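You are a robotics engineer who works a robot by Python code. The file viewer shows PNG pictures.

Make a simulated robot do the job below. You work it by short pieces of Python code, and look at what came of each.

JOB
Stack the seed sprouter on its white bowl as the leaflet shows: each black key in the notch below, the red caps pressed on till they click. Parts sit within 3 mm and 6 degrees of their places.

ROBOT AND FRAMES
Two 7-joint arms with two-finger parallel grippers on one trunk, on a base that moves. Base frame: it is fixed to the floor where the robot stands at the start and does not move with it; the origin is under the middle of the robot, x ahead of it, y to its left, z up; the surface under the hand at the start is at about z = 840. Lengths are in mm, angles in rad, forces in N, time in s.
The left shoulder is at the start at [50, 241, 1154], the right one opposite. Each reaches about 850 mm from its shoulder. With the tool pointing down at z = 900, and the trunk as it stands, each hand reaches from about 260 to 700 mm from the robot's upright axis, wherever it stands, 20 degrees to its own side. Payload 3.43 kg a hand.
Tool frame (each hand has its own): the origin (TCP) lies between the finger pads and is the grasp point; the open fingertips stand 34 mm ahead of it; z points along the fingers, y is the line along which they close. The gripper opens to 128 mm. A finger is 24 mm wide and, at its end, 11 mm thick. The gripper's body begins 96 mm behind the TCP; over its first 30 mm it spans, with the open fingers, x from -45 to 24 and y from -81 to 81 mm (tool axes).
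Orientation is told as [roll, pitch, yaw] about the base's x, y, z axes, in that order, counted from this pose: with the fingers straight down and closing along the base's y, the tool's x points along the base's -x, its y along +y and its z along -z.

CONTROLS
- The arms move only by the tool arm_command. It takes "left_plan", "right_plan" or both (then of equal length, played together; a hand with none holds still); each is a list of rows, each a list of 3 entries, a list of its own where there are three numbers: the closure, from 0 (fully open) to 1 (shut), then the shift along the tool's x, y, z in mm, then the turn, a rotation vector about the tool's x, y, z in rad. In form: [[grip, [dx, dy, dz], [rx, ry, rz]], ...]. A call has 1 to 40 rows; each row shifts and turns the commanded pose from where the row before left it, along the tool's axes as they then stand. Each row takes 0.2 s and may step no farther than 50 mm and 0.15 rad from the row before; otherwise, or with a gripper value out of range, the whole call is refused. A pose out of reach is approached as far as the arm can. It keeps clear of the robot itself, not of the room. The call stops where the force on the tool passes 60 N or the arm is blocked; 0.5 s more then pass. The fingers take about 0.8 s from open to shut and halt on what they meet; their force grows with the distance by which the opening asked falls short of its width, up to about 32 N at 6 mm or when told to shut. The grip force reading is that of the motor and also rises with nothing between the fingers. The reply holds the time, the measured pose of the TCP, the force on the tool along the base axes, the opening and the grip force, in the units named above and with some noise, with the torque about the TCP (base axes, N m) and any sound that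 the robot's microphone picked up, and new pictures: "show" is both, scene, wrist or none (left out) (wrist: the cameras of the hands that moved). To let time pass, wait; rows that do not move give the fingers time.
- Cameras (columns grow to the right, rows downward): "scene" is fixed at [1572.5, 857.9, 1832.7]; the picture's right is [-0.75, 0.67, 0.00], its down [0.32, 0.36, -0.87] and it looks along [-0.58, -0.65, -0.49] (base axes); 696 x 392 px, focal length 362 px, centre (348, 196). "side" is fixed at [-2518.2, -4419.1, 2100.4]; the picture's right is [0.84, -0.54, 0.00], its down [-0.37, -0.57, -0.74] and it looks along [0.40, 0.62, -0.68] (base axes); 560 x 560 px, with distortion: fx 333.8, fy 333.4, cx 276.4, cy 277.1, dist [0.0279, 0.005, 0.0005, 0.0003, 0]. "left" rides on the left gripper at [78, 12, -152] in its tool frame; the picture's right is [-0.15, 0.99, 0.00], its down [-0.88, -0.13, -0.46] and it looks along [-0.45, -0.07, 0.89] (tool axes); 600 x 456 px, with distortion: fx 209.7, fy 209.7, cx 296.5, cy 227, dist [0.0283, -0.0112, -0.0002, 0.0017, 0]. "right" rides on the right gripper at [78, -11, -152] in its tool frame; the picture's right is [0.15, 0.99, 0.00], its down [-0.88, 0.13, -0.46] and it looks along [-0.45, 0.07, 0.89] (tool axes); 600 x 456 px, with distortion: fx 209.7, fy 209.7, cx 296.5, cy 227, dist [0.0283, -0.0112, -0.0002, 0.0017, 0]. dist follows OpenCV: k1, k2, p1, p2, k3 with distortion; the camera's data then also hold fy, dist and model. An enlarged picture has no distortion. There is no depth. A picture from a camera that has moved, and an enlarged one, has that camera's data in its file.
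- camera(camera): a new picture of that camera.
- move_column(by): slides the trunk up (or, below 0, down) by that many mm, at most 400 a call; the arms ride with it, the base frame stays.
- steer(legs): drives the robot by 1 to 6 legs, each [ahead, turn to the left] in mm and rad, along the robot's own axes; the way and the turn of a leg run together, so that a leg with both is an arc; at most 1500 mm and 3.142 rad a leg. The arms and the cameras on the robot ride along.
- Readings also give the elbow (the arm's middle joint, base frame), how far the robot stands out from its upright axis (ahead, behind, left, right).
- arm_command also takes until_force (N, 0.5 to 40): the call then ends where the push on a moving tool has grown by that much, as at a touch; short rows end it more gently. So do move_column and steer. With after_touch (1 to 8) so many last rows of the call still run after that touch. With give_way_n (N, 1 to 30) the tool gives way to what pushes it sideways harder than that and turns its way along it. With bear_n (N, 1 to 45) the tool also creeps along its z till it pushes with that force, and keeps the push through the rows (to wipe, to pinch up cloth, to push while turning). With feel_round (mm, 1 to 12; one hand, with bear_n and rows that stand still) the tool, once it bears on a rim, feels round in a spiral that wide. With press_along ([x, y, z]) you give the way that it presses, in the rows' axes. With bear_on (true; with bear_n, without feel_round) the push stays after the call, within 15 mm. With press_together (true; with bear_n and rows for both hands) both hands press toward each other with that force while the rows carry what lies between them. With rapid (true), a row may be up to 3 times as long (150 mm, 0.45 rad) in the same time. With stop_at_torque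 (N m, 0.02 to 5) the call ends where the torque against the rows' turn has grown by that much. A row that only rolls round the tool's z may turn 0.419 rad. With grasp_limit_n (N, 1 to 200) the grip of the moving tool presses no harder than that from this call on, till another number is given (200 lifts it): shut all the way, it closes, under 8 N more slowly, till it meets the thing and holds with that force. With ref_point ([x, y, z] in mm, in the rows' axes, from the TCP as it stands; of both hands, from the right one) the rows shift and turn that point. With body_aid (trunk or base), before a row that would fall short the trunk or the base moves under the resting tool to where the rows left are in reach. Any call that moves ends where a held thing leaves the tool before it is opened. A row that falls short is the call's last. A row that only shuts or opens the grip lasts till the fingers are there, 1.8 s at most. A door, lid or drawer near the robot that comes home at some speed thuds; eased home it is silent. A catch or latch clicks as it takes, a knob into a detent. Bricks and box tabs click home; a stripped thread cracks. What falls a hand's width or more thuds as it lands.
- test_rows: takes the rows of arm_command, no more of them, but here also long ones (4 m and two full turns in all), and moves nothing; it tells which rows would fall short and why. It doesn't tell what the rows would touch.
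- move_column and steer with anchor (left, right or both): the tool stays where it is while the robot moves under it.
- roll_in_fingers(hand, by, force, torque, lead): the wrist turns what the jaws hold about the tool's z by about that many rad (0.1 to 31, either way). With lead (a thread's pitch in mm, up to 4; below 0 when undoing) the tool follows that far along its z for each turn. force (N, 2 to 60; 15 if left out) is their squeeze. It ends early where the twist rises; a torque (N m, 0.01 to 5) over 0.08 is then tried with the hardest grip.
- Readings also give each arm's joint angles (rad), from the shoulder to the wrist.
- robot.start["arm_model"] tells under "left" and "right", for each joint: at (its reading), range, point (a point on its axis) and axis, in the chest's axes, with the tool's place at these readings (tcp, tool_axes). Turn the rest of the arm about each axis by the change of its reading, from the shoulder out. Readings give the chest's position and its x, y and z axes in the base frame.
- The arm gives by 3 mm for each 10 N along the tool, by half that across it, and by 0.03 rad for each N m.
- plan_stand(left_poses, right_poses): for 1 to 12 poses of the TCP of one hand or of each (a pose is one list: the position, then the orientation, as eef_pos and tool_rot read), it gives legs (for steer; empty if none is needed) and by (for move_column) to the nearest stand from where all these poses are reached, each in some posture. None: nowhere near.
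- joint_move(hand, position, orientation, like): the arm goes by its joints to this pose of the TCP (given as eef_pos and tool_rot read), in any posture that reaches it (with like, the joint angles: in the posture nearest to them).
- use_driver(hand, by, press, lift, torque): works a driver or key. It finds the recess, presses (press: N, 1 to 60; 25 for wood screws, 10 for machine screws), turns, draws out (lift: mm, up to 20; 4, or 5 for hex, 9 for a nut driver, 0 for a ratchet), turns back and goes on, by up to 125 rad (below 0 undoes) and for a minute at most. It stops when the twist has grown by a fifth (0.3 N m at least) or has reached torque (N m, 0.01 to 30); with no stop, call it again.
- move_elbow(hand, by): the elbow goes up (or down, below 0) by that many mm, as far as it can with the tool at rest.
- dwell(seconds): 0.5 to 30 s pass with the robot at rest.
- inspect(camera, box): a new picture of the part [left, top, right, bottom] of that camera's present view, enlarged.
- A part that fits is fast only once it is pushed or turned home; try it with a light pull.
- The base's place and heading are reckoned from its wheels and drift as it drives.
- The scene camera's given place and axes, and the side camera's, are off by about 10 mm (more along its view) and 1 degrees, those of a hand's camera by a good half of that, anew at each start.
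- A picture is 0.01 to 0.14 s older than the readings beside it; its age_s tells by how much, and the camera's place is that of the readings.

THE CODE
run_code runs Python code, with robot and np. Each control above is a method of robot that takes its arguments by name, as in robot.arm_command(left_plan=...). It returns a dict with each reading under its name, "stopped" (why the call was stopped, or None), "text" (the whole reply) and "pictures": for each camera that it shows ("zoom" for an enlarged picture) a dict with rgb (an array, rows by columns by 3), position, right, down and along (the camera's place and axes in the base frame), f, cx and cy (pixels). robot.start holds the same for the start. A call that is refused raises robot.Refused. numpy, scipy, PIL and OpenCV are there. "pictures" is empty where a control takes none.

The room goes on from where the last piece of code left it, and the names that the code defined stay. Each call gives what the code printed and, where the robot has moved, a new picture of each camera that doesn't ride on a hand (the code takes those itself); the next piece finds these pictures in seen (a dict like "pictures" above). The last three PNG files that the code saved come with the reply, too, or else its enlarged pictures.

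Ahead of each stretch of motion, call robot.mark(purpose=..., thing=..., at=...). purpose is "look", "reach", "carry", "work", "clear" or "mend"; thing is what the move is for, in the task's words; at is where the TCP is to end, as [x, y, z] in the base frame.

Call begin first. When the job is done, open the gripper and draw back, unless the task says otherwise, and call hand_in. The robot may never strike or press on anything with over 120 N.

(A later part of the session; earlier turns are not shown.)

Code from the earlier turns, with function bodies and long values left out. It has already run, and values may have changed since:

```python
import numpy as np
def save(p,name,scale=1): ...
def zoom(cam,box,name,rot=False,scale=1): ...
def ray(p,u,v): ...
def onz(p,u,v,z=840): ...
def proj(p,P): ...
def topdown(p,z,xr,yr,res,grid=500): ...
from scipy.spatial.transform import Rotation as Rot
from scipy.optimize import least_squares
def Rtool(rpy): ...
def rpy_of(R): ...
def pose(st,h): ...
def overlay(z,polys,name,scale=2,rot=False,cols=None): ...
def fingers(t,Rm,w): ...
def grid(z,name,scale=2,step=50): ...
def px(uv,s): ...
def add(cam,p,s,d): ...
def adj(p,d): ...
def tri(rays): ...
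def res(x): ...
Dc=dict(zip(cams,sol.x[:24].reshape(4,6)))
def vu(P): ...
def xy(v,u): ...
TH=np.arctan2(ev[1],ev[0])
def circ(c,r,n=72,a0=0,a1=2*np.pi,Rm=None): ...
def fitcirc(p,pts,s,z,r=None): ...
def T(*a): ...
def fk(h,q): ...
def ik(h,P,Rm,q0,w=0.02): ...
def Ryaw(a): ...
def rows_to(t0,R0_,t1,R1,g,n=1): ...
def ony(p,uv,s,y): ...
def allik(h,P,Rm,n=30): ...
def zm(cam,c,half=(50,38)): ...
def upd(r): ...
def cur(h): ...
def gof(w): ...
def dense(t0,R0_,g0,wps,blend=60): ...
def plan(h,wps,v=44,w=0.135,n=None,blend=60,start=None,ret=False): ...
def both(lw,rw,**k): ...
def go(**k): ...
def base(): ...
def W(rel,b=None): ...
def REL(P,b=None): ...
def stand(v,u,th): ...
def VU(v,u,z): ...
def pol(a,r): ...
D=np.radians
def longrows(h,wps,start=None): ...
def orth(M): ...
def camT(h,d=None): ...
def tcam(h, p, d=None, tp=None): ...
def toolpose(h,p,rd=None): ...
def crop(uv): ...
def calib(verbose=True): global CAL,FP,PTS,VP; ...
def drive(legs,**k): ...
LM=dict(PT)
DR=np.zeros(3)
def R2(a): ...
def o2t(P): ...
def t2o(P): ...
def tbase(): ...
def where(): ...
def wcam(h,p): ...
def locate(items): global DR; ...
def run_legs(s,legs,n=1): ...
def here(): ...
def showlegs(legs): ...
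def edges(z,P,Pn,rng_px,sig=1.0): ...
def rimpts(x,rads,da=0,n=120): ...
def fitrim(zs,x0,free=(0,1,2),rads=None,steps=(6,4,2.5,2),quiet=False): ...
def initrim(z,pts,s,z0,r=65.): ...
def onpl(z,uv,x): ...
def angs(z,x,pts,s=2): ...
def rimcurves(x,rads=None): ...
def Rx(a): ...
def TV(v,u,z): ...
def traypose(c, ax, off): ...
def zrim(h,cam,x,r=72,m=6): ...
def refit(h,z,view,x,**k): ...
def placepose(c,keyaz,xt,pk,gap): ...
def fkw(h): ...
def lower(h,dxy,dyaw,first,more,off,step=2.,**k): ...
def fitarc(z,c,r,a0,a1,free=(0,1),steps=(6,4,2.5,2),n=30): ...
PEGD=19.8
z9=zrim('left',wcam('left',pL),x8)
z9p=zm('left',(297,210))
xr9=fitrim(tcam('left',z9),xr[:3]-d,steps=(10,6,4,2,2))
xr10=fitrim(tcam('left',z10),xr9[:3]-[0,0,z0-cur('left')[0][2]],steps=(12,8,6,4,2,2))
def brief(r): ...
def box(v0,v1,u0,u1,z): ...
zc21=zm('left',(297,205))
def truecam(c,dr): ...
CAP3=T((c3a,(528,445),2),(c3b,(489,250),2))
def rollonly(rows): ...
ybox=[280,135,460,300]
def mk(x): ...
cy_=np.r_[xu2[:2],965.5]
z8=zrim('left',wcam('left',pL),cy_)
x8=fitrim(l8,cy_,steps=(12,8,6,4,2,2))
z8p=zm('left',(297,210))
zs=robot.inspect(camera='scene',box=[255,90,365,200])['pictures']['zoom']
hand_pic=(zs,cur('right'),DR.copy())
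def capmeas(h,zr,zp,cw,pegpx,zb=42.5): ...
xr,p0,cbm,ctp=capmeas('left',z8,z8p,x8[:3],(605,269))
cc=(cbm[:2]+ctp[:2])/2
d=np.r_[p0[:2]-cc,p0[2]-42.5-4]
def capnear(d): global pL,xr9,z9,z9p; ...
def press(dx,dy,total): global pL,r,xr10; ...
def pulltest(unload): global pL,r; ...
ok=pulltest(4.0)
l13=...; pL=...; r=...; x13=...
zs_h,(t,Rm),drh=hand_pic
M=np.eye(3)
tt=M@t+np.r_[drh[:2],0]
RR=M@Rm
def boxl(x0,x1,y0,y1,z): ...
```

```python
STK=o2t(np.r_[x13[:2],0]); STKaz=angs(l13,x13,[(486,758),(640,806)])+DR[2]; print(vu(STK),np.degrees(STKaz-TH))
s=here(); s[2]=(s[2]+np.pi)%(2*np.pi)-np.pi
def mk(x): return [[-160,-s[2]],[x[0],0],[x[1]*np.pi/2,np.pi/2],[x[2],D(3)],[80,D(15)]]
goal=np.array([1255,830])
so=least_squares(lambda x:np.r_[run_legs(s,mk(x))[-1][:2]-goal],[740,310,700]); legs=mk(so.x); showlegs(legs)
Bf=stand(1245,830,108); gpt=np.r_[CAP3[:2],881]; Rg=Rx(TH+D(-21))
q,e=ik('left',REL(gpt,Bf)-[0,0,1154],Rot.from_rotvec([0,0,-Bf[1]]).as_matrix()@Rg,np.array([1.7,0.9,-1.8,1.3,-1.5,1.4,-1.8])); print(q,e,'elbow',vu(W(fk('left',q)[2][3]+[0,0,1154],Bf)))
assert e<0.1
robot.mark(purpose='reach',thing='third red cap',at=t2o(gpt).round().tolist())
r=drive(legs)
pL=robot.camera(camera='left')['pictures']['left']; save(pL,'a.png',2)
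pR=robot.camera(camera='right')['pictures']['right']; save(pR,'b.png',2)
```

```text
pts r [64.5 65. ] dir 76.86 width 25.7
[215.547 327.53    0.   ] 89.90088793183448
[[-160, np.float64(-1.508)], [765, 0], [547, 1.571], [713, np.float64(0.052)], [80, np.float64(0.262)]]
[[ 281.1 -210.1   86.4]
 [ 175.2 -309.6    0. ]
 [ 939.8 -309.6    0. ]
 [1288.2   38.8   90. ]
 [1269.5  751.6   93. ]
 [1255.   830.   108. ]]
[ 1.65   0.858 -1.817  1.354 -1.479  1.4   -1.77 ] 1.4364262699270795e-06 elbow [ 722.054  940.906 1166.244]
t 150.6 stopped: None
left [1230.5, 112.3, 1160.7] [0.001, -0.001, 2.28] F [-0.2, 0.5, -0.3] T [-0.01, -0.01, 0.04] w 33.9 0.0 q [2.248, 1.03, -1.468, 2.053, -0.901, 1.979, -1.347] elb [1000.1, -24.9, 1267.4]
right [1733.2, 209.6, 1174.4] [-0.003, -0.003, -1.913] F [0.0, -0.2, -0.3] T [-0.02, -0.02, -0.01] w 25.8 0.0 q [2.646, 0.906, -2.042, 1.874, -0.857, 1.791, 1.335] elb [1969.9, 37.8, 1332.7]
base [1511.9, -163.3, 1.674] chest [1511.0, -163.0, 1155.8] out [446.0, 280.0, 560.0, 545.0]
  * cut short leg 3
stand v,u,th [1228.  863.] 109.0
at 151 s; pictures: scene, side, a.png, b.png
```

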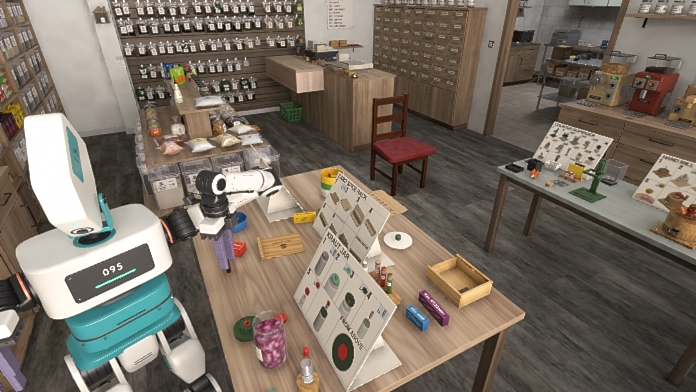

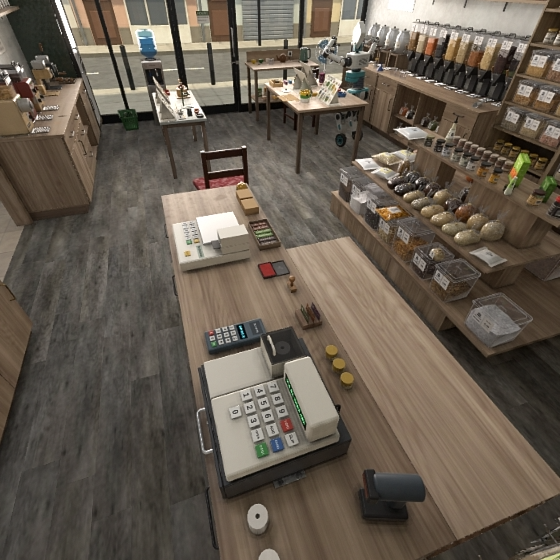

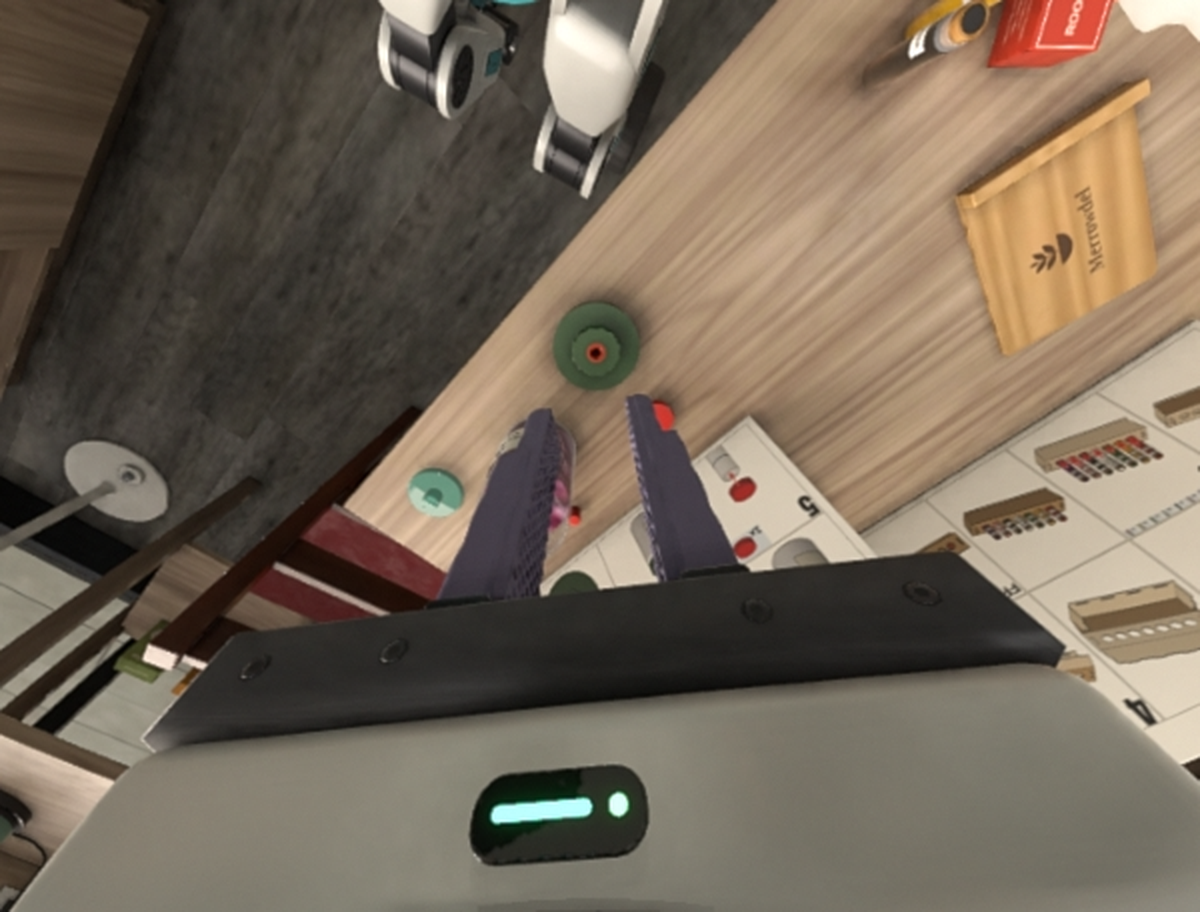

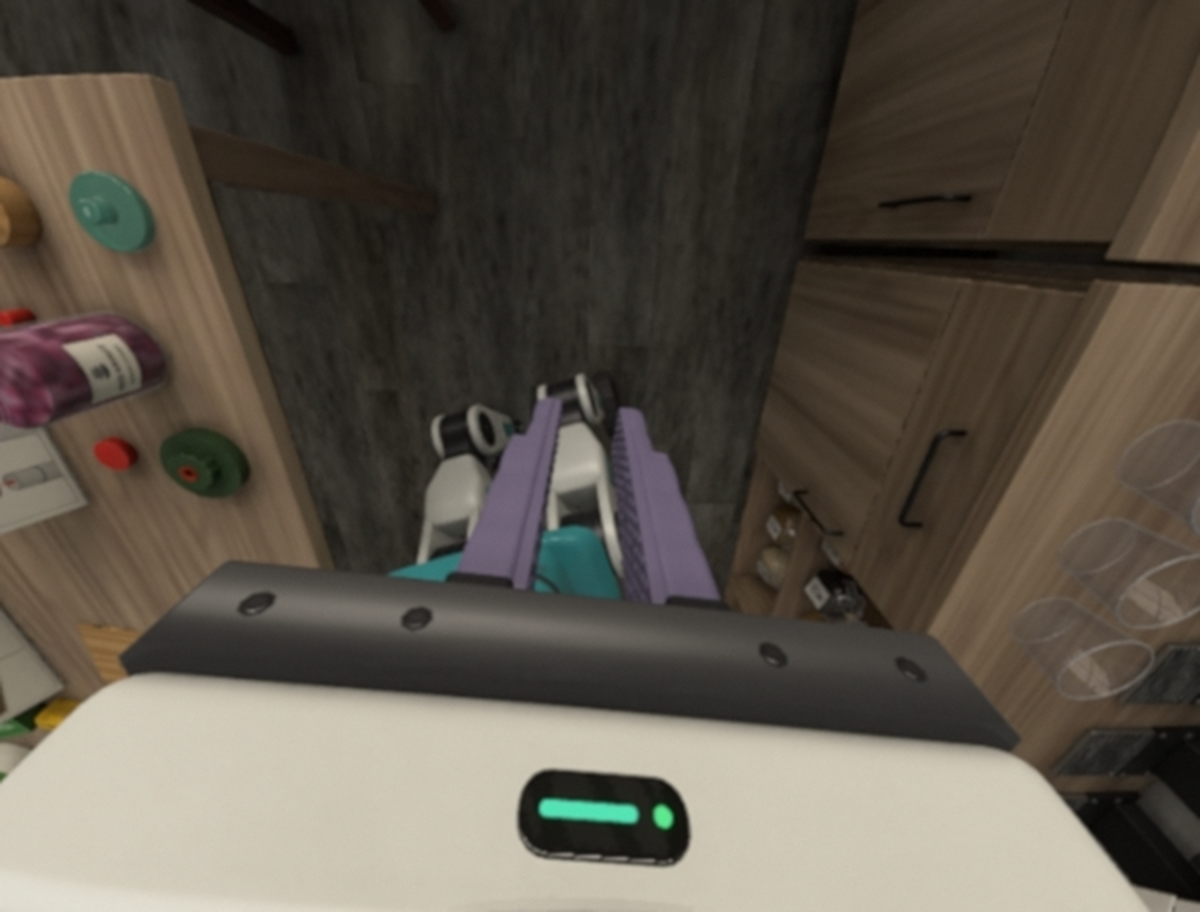

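```python
cl=wcam('left',pL);cr=wcam('right',pR)
LM['cap3']=CAP3
locate([(cl,px((575,520),2),LM['cap3']),(cl,px((343,505),2),LM['c4']),(cl,px((749,416),2),LM['krBm']),(cl,px((1005,354),2),VU(558,745,845)),(cr,px((153,74),2),LM['c4']),(cr,px((89,504),2),LM['krBm'])])
zc30=zm('left',(288,250)); grid(zc30,'c.png'); c30=wcam('left',zc30)
C3=onz(cl,*px((575,520),2),861.7); print(C3,t2o(CAP3))
Rg=Rx(TH+D(-21)-DR[2]); hd=base()[1]
wp=[(C3+[0,0,250],Rg),(C3+[0,0,85],None,gof(34))]
wr=[(cur('right')[0],Ryaw(hd+D(-245)))]
tx=robot.test_rows(left_plan=longrows('left',wp+[(C3+[0,0,19],)]))['text']; print(tx); assert 'every row' in tx
r=go(**both(wp,wr,blend=50,v=40),show='wrist'); pL=r['pictures']['left']; save(pL,'a.png',2)
zc31=zm('left',(297,200)); grid(zc31,'b.png')
```

```text
drift [  27.5 -106.2] -0.38 res [-3.6 -1.3  0.3 -0.3 -2.  -0.3  4.4  1.6  3.5  0.8 -2.6 -0.6]
stand v,u,th [1245.  840.] 109.3
[1120.914  334.169  861.7  ] [1124.155  336.05   860.755]
every row is in reach
t 153.5 stopped: None
left [1122.0, 335.8, 946.5] [0.002, -0.001, 2.543] F [-0.7, -0.1, 0.3] T [-0.03, 0.0, -0.01] w 33.9 0.0 q [1.805, 0.864, -1.841, 1.389, -1.407, 1.51, -1.772] elb [1024.8, 50.8, 1198.6]
right [1733.5, 209.7, 1174.1] [-0.004, 0.002, -2.601] F [-0.1, 0.1, 0.3] T [-0.01, -0.01, 0.0] w 25.8 0.0 q [2.697, 0.89, -2.107, 1.878, -0.84, 1.763, 2.0] elb [1965.5, 31.0, 1338.2]
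base [1511.9, -162.9, 1.674] chest [1511.2, -162.8, 1155.5] out [599.0, 280.0, 531.0, 543.0]
  * left joints allow a turn about the tool's z of [1.222, -4.712]
  * right joints allow a turn about the tool's z of [1.047, -5.061]
at 154 s; pictures: scene, side, c.png, a.png, b.png
```

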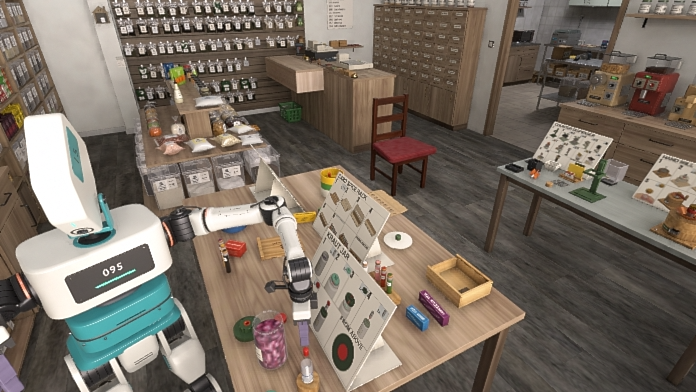

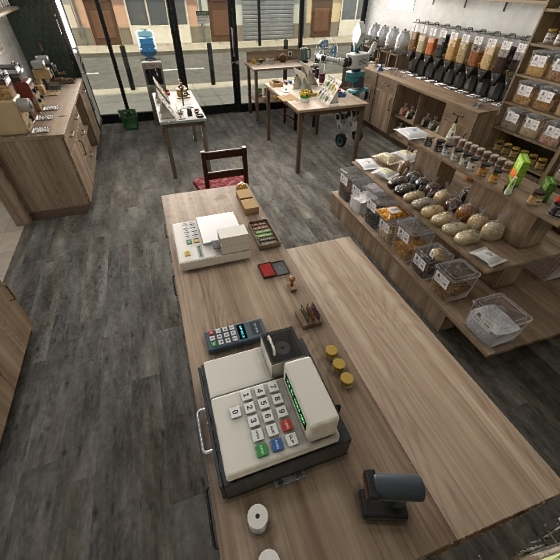

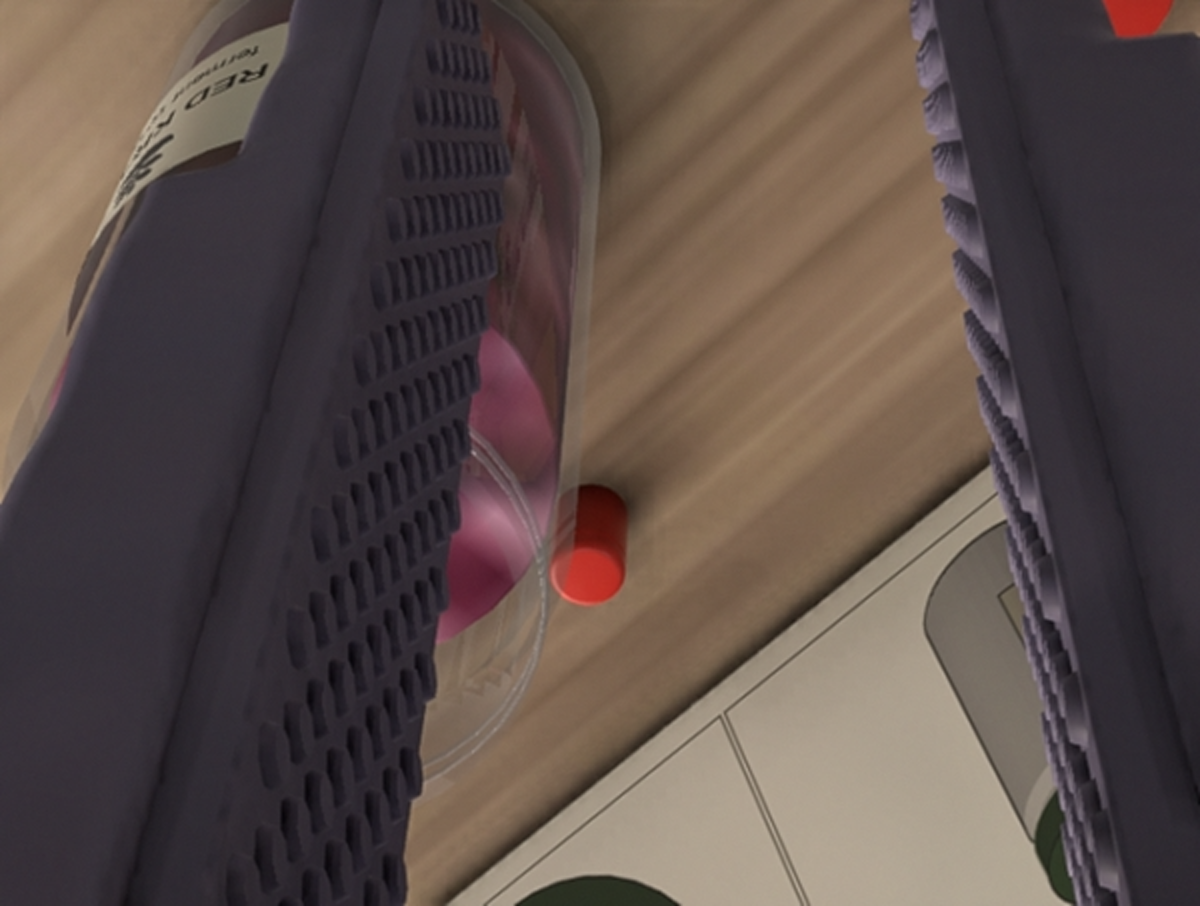

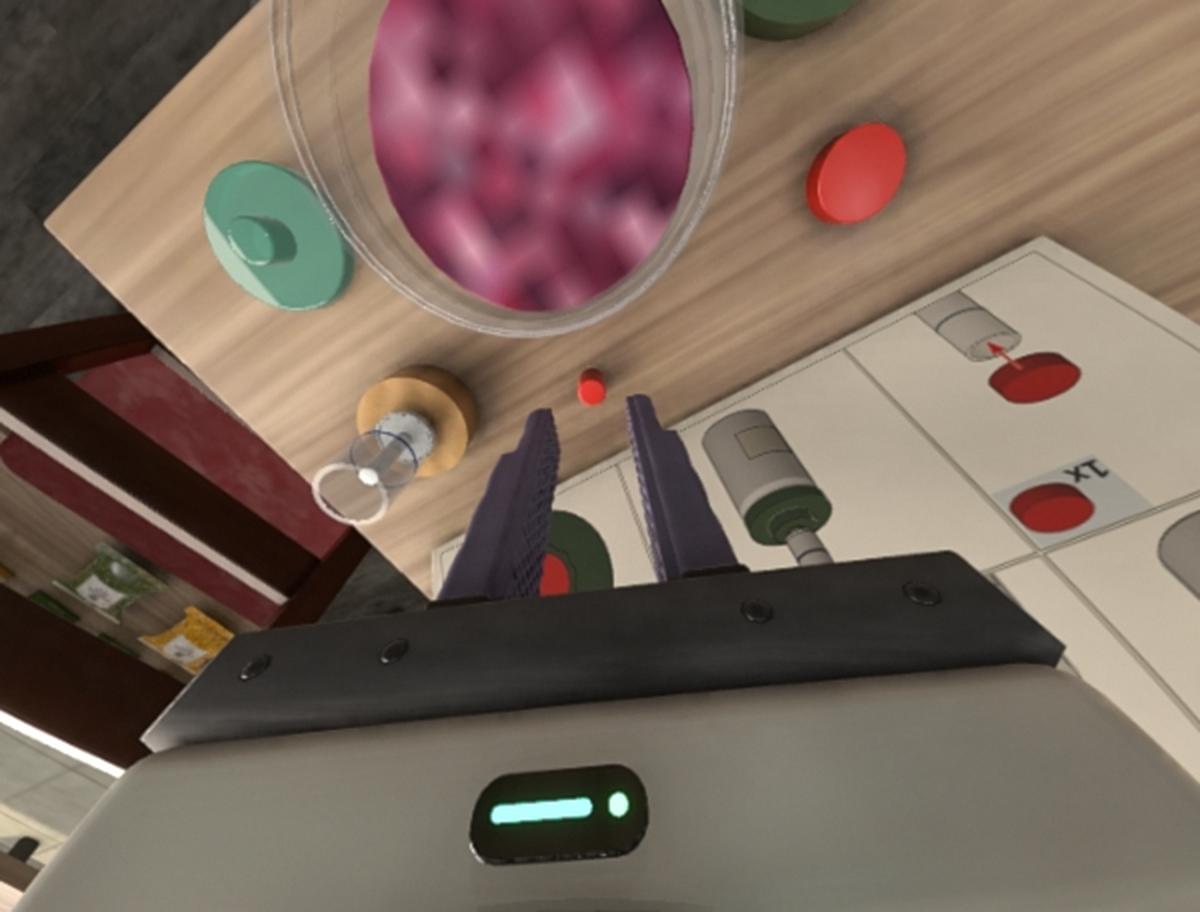

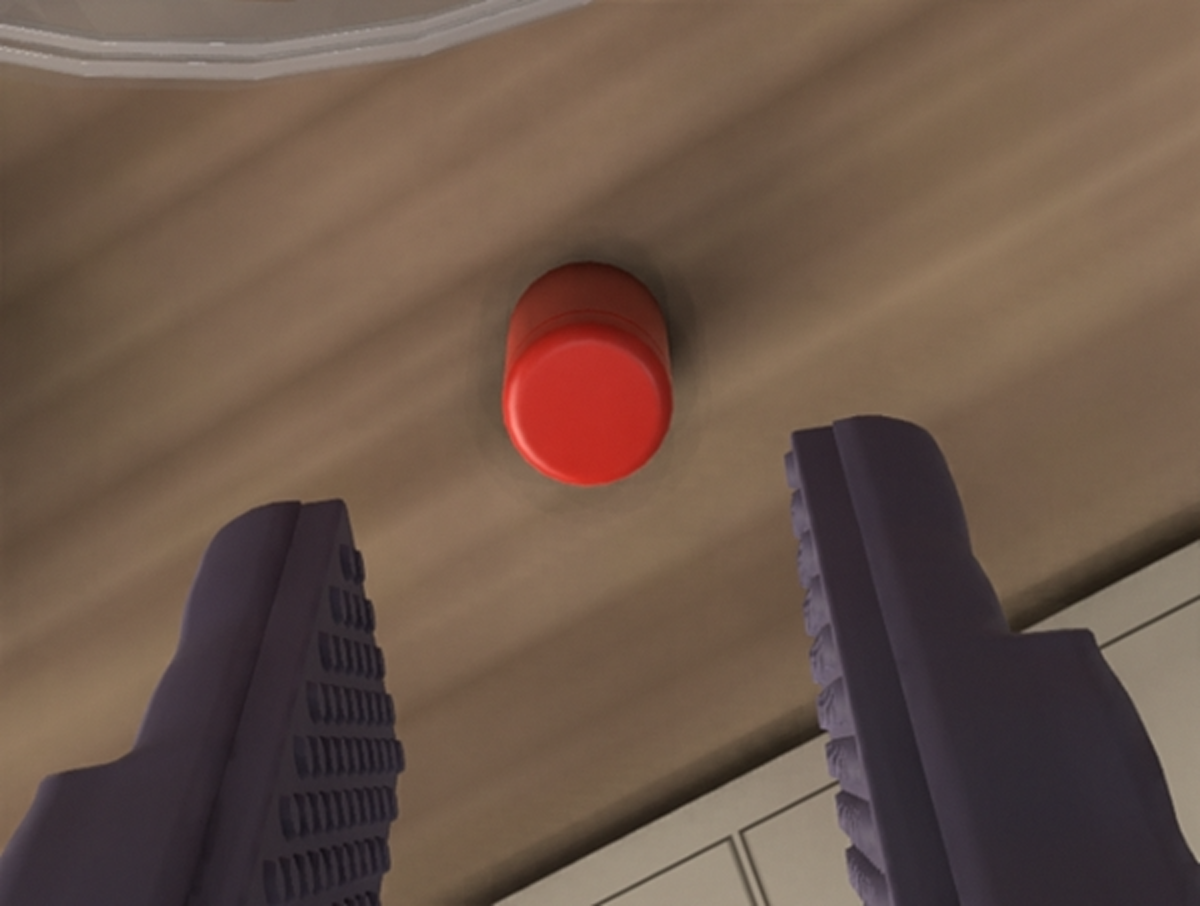

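```python
lw=wcam('left',pL); t,Rm=toolpose('left',pL,cur('left'))
for H in (995,1000,1005,1010):
    a,res_=fitcirc(lw,[(270,20),(300,160),(400,292),(530,338),(660,275),(730,130),(742,20)],2,H); print(H,(Rm.T@(np.r_[a[:2],H]-t)).round(),a[2].round(1),vu(o2t(a[:2])).round())
zt=tcam('left',zc31); ct=Rm.T@(onz(wcam('left',zc31),*px((589,407),2),862)-t); print(ct,'two views',Rm.T@(tri([ray(wcam('left',zc31),*px((589,407),2)),ray(c30,*px((589,576),2))])-t))
a1=fitarc(zt,ct+[0,0,1.5],8.5,100,260); a2=fitarc(zt,ct+[0,0,23],8.5,-60,60)
print('radius now',fitarc(zt,a1[:3],8.5,70,290,free=(0,1,3))[3],'at cap 2',fitarc(tcam('left',zc21),[0.23,0.6,75.6],8.5,70,290,free=(0,1,3))[3])
d=np.r_[(a1[:2]+a2[:2])/2,ct[2]-19.5]; print(d)
```

```text
995 [103.  -0. -48.] 44.3 [ 847. 1198.]
1000 [102.   0. -53.] 42.2 [ 845. 1198.]
1005 [101.   1. -58.] 40.1 [ 844. 1198.]
1010 [100.   2. -63.] 38.0 [ 843. 1198.]
[-0.893 -0.098 85.496] two views [-1.089  0.096 85.483]
arc [-1.05 -0.35 87.    8.5 ] 30 0.12
arc [ -0.93  -0.27 108.5    8.5 ] 30 0.04
arc [-1.11 -0.31 87.    8.44] 30 0.16
arc [ 0.18  0.69 75.6   8.43] 30 0.22
radius now 8.440103577123155 at cap 2 8.425891698516322
[-0.987 -0.309 65.996]
at 154 s; pictures: none, as the robot has not moved
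```

```python
t,Rm=cur('left')
r=go(left_plan=plan('left',[(t+Rm@d,None,gof(27))],v=22)+[[1.0,[0,0,0],[0,0,0]]],show='wrist')
z=zm('left',(297,215)); overlay(tcam('left',z),[circ([0,0,21],8.5),circ([0,0,42.5],8.5)],'a.png')
if 14.5<r['left_width']<17 and not r['stopped']:
    t,Rm=cur('left'); hd=base()[1]
    robot.mark(purpose='carry',thing='third red cap',at=W([300,250,1160]).round().tolist())
    wp=[(t+[0,0,240],),(W([300,250,1160]),Ryaw(hd+D(10)))]
    r=go(left_plan=plan('left',wp,blend=40),show='wrist'); save(r['pictures']['left'],'b.png',2)
```

```text
t 155.7 stopped: None
left [1120.6, 334.7, 881.9] [0.004, 0.004, 2.541] F [-0.1, 0.4, 0.7] T [-0.03, 0.0, -0.01] w 16.1 32.7 q [1.677, 0.855, -1.862, 1.374, -1.457, 1.384, -1.775] elb [1024.8, 58.2, 1172.4]
right [1733.6, 209.7, 1174.0] [-0.004, 0.002, -2.601] F [-0.6, -0.2, -0.9] T [0.03, 0.03, -0.01] w 25.8 0.0 q [2.697, 0.89, -2.107, 1.878, -0.84, 1.763, 2.0] elb [1965.6, 32.2, 1337.2]
base [1511.9, -162.9, 1.674] chest [1511.2, -162.8, 1155.5] out [601.0, 280.0, 529.0, 543.0]
  * left joints allow a turn about the tool's z of [1.222, -4.712]
t 158.8 stopped: None
left [1231.9, 107.7, 1158.0] [-0.002, -0.007, 1.852] F [-0.5, -0.1, 0.2] T [0.01, 0.01, -0.04] w 16.1 31.9 q [2.353, 1.045, -1.587, 2.082, -0.881, 1.925, -1.798] elb [996.0, -41.4, 1279.6]
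right [1733.7, 209.7, 1173.9] [-0.004, 0.002, -2.601] F [-0.8, -0.6, -0.2] T [-0.01, -0.01, 0.02] w 25.8 0.2 q [2.697, 0.89, -2.107, 1.88, -0.84, 1.763, 2.0] elb [1965.6, 32.2, 1337.2]
base [1512.0, -162.9, 1.674] chest [1511.4, -162.8, 1156.1] out [418.0, 280.0, 560.0, 543.0]
  * left joints allow a turn about the tool's z of [1.222, -5.061]
at 159 s; pictures: scene, side, a.png, b.png
```

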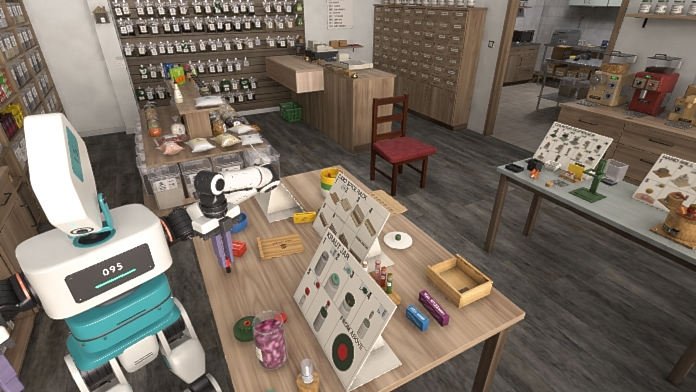

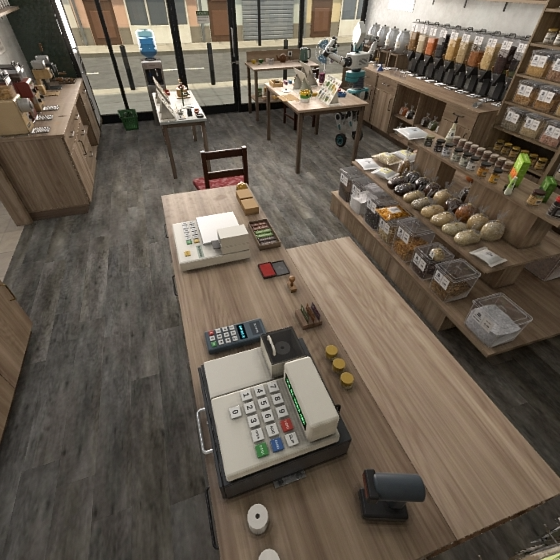

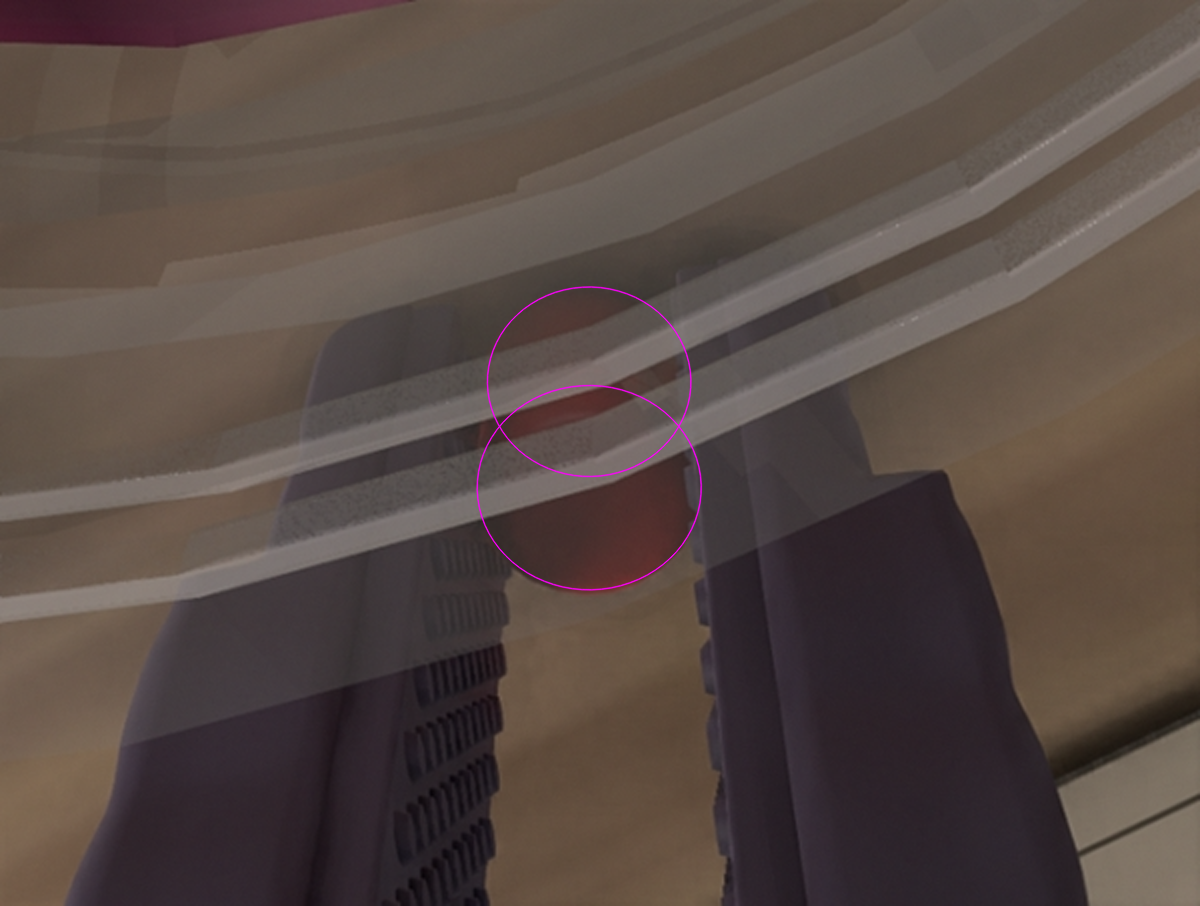

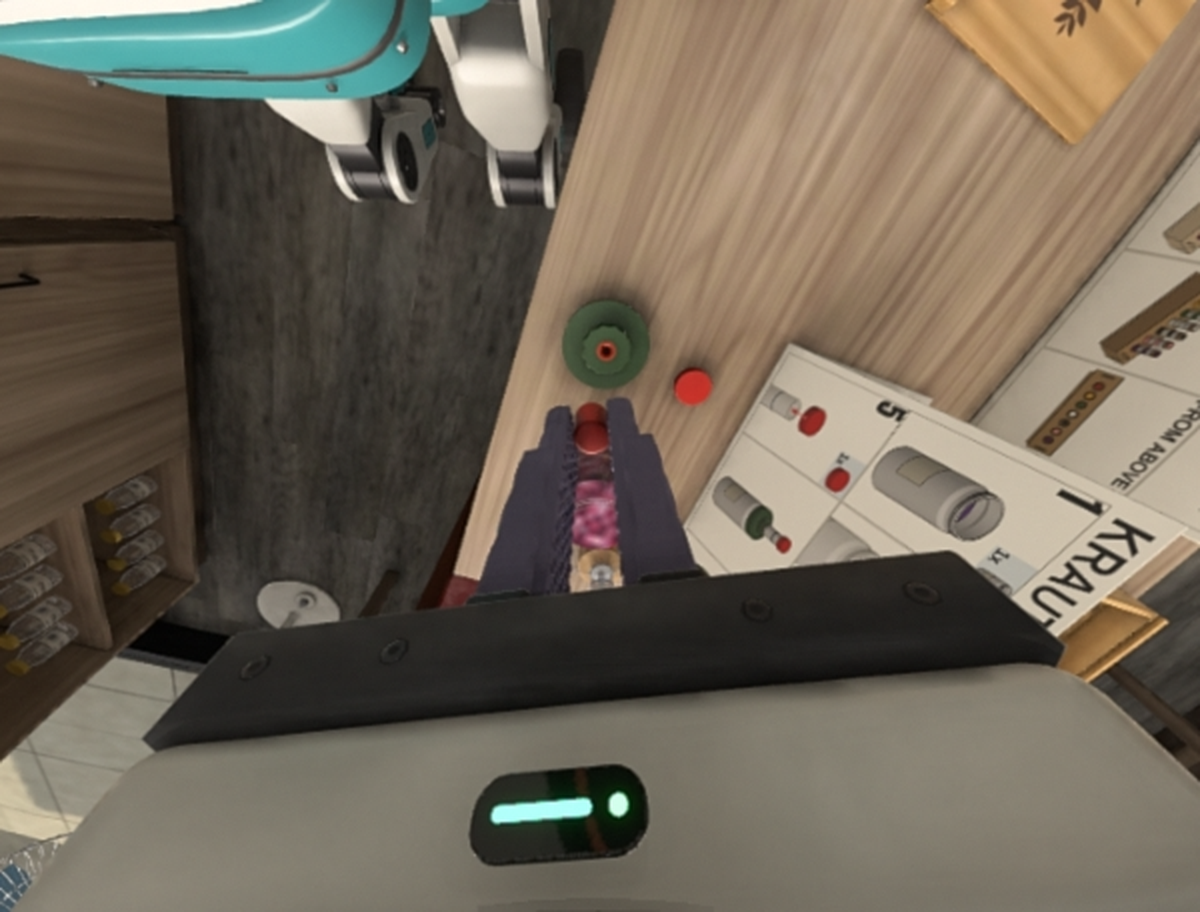

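```python
s=here(); s[2]%=2*np.pi
BLUEt=VU(782,406,884)
robot.mark(purpose='reach',thing='blue tray',at=t2o(VU(777,343,890)).round().tolist())
legs=[[0,D(273)-s[2]],[120,0]]; showlegs(legs)
r=drive(legs)
pR=robot.camera(camera='right')['pictures']['right']; save(pR,'b.png',2)
cr=wcam('right',pR); cbl=t2o(BLUEt); zb40=zrim('right',cr,cbl,r=90); grid(zb40,'a.png')
```

```text
[[0, np.float64(2.857)], [120, 0]]
[[1244.6  840.4  109.3]
 [1244.6  840.4  273. ]
 [1250.9  720.6  273. ]]
t 167.0 stopped: None
left [1657.8, -629.0, 1156.4] [-0.003, -0.007, -1.624] F [0.6, -0.6, -0.6] T [0.04, 0.0, 0.04] w 16.1 32.3 q [2.351, 1.044, -1.585, 2.08, -0.881, 1.927, -1.798] elb [1927.2, -563.6, 1274.9]
right [1151.5, -558.5, 1173.5] [-0.005, 0.001, 0.204] F [-0.4, -1.0, 0.7] T [0.01, 0.01, 0.01] w 25.8 0.0 q [2.697, 0.89, -2.107, 1.88, -0.84, 1.763, 2.0] elb [988.0, -311.8, 1337.5]
base [1485.4, -276.5, -1.808] chest [1484.2, -278.8, 1155.0] out [418.0, 280.0, 560.0, 543.0]
stand v,u,th [1245.  724.] -90.2
at 167 s; pictures: scene, side, b.png, a.png
```

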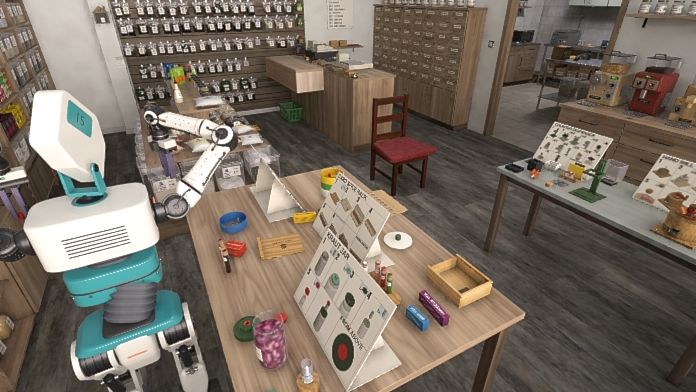

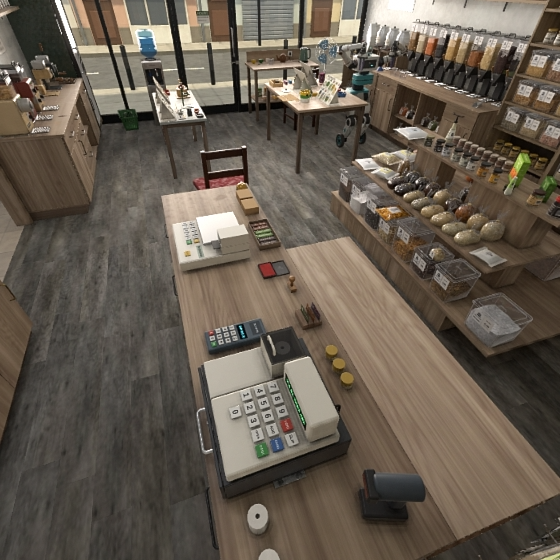

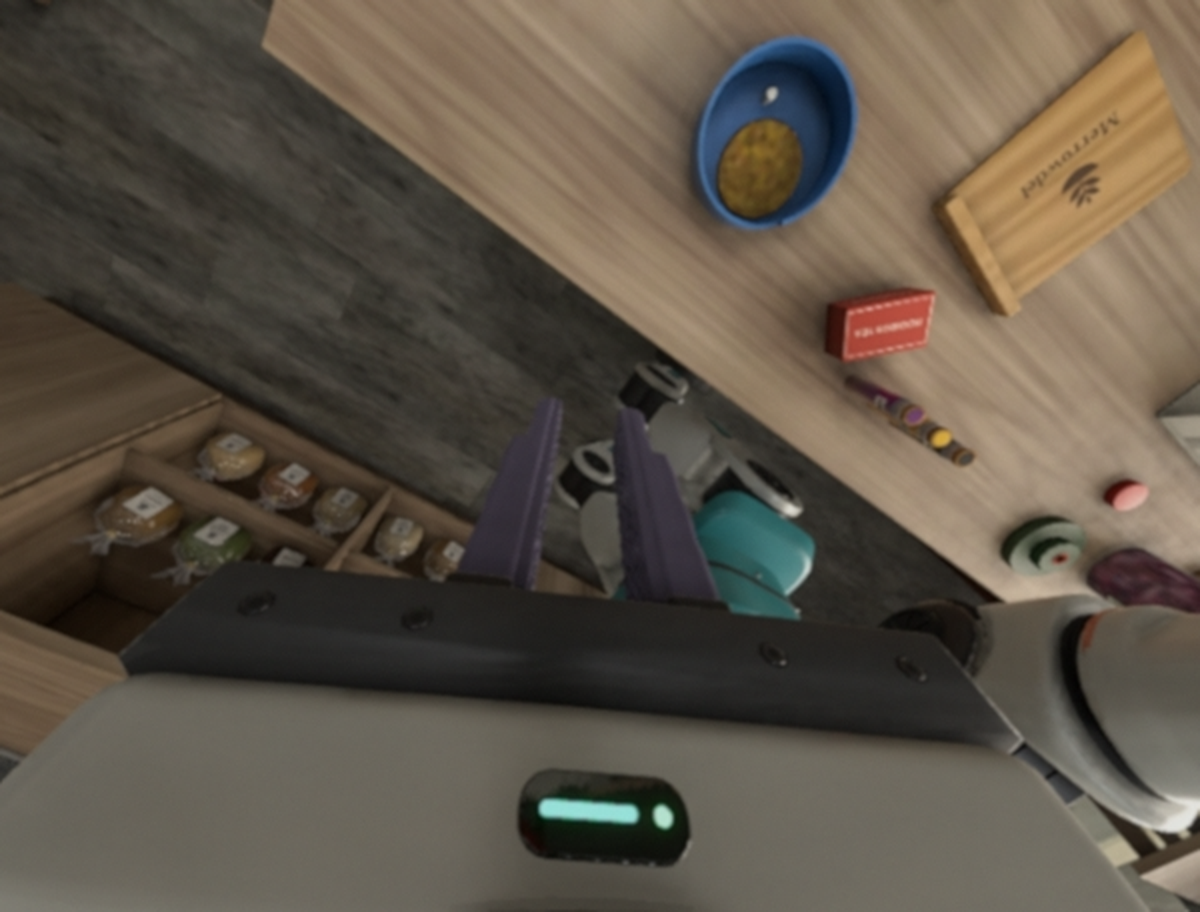

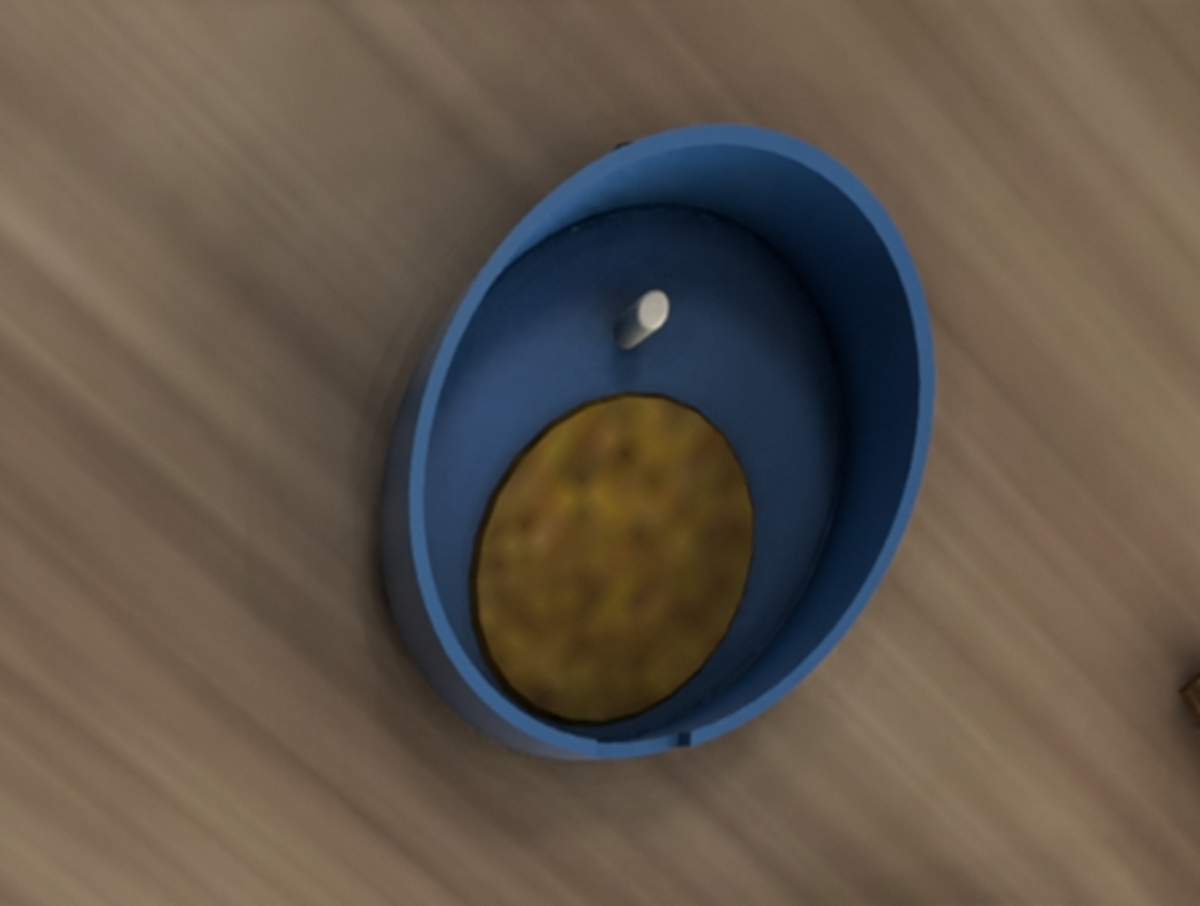

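```python
b40=wcam('right',zb40); xbl_=fitrim(b40,initrim(b40,[(720,124),(935,380),(800,680),(410,510),(480,265),(480,705)],2,884))
xx=xbl_.copy(); xx[2]-=PEGD; kb=angs(b40,xx,[(653,309),(653,309)]); nb=angs(b40,xbl_,[(598,757),(692,745)])
locate([(cr,px((264,47),2),LM['c1']),(cr,px((1156,415),2),LM['krBm']),(cr,px((1193,166),2),VU(558,745,845)),(cr,px((1142,31),2),VU(535,607,845))])
print(vu(o2t(xbl_[:3])),np.degrees(nb+DR[2]-TH))
ga=nb+np.pi+D(46); gp=np.r_[xbl_[:2],890]+pol(ga,62.7); Rg=Rx(ga-np.pi/2)
wp=[(gp+[0,0,140]+0.12*np.r_[(cur('right')[0]-gp)[:2],0],Rg),(gp+[0,0,60],),(gp,)]
tx=robot.test_rows(right_plan=longrows('right',wp))['text']; print(tx); assert 'every row' in tx
q,e=ik('right',REL(gp)-[0,0,1154],Rot.from_rotvec([0,0,-base()[1]]).as_matrix()@Rg,np.array([2.0,1.2,-2.0,1.7,-1.4,1.4,2.0])); el=vu(o2t(W(fk('right',q)[2][3]+[0,0,1154]))); print(q,e,el,vu(o2t(gp)))
assert el[0]>640 and abs(xbl_[2]-884)<4
r=go(right_plan=plan('right',wp,v=38,blend=40),show='wrist'); pR=r['pictures']['right']; save(pR,'a.png',2)
zb41=robot.inspect(camera='right',box=ybox)['pictures']['zoom']; t,Rm=cur('right')
xt=fitrim(tcam('right',zb41),Rm.T@(xbl_[:3]-t),steps=(14,10,6,4,2,2)); overlay(tcam('right',zb41),rimcurves(xt),'b.png');
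```

```text
rim [ 953.62 -461.74  882.52] tilt [0. 0.] n 230 med 0.3
 pts r [36. 36.] dir -155.2 width 0.0
 pts r [65.4 65. ] dir 25.57 width 25.4
drift [  22.9 -153.9] 1.29 res [ 0.4  0.8 -0.7 -3.9 -0.7  2.4  1.   0.6]
stand v,u,th [1249.  720.] -88.5
[783.669 403.384 882.517] 40.628184149167446
every row is in reach
[ 1.956  1.546 -2.053  1.858 -1.589  1.475  1.965] 1.0752186242150287e-05 [ 700.653  629.346 1154.928] [779.982 340.792 890.   ]
t 169.9 stopped: None
left [1657.7, -629.0, 1156.5] [-0.001, -0.008, -1.627] F [0.8, -0.4, -0.8] T [-0.03, 0.02, 0.0] w 16.1 32.4 q [2.351, 1.044, -1.585, 2.08, -0.881, 1.927, -1.798] elb [1927.2, -563.6, 1274.9]
right [931.8, -520.9, 890.3] [0.001, -0.001, -0.317] F [-0.7, 0.3, -0.1] T [0.0, -0.01, 0.01] w 25.8 0.1 q [2.211, 1.553, -2.311, 1.866, -1.59, 1.473, 1.96] elb [932.5, -222.4, 1159.5]
base [1482.4, -274.7, -1.809] chest [1484.2, -278.9, 1154.9] out [431.0, 280.0, 560.0, 607.0]
  * right joints allow a turn about the tool's z of [1.047, -4.887]
rim [-2.77 61.54  6.25] tilt [0. 0.] n 194 med 0.27
at 170 s; pictures: scene, side, a.png, b.png
```

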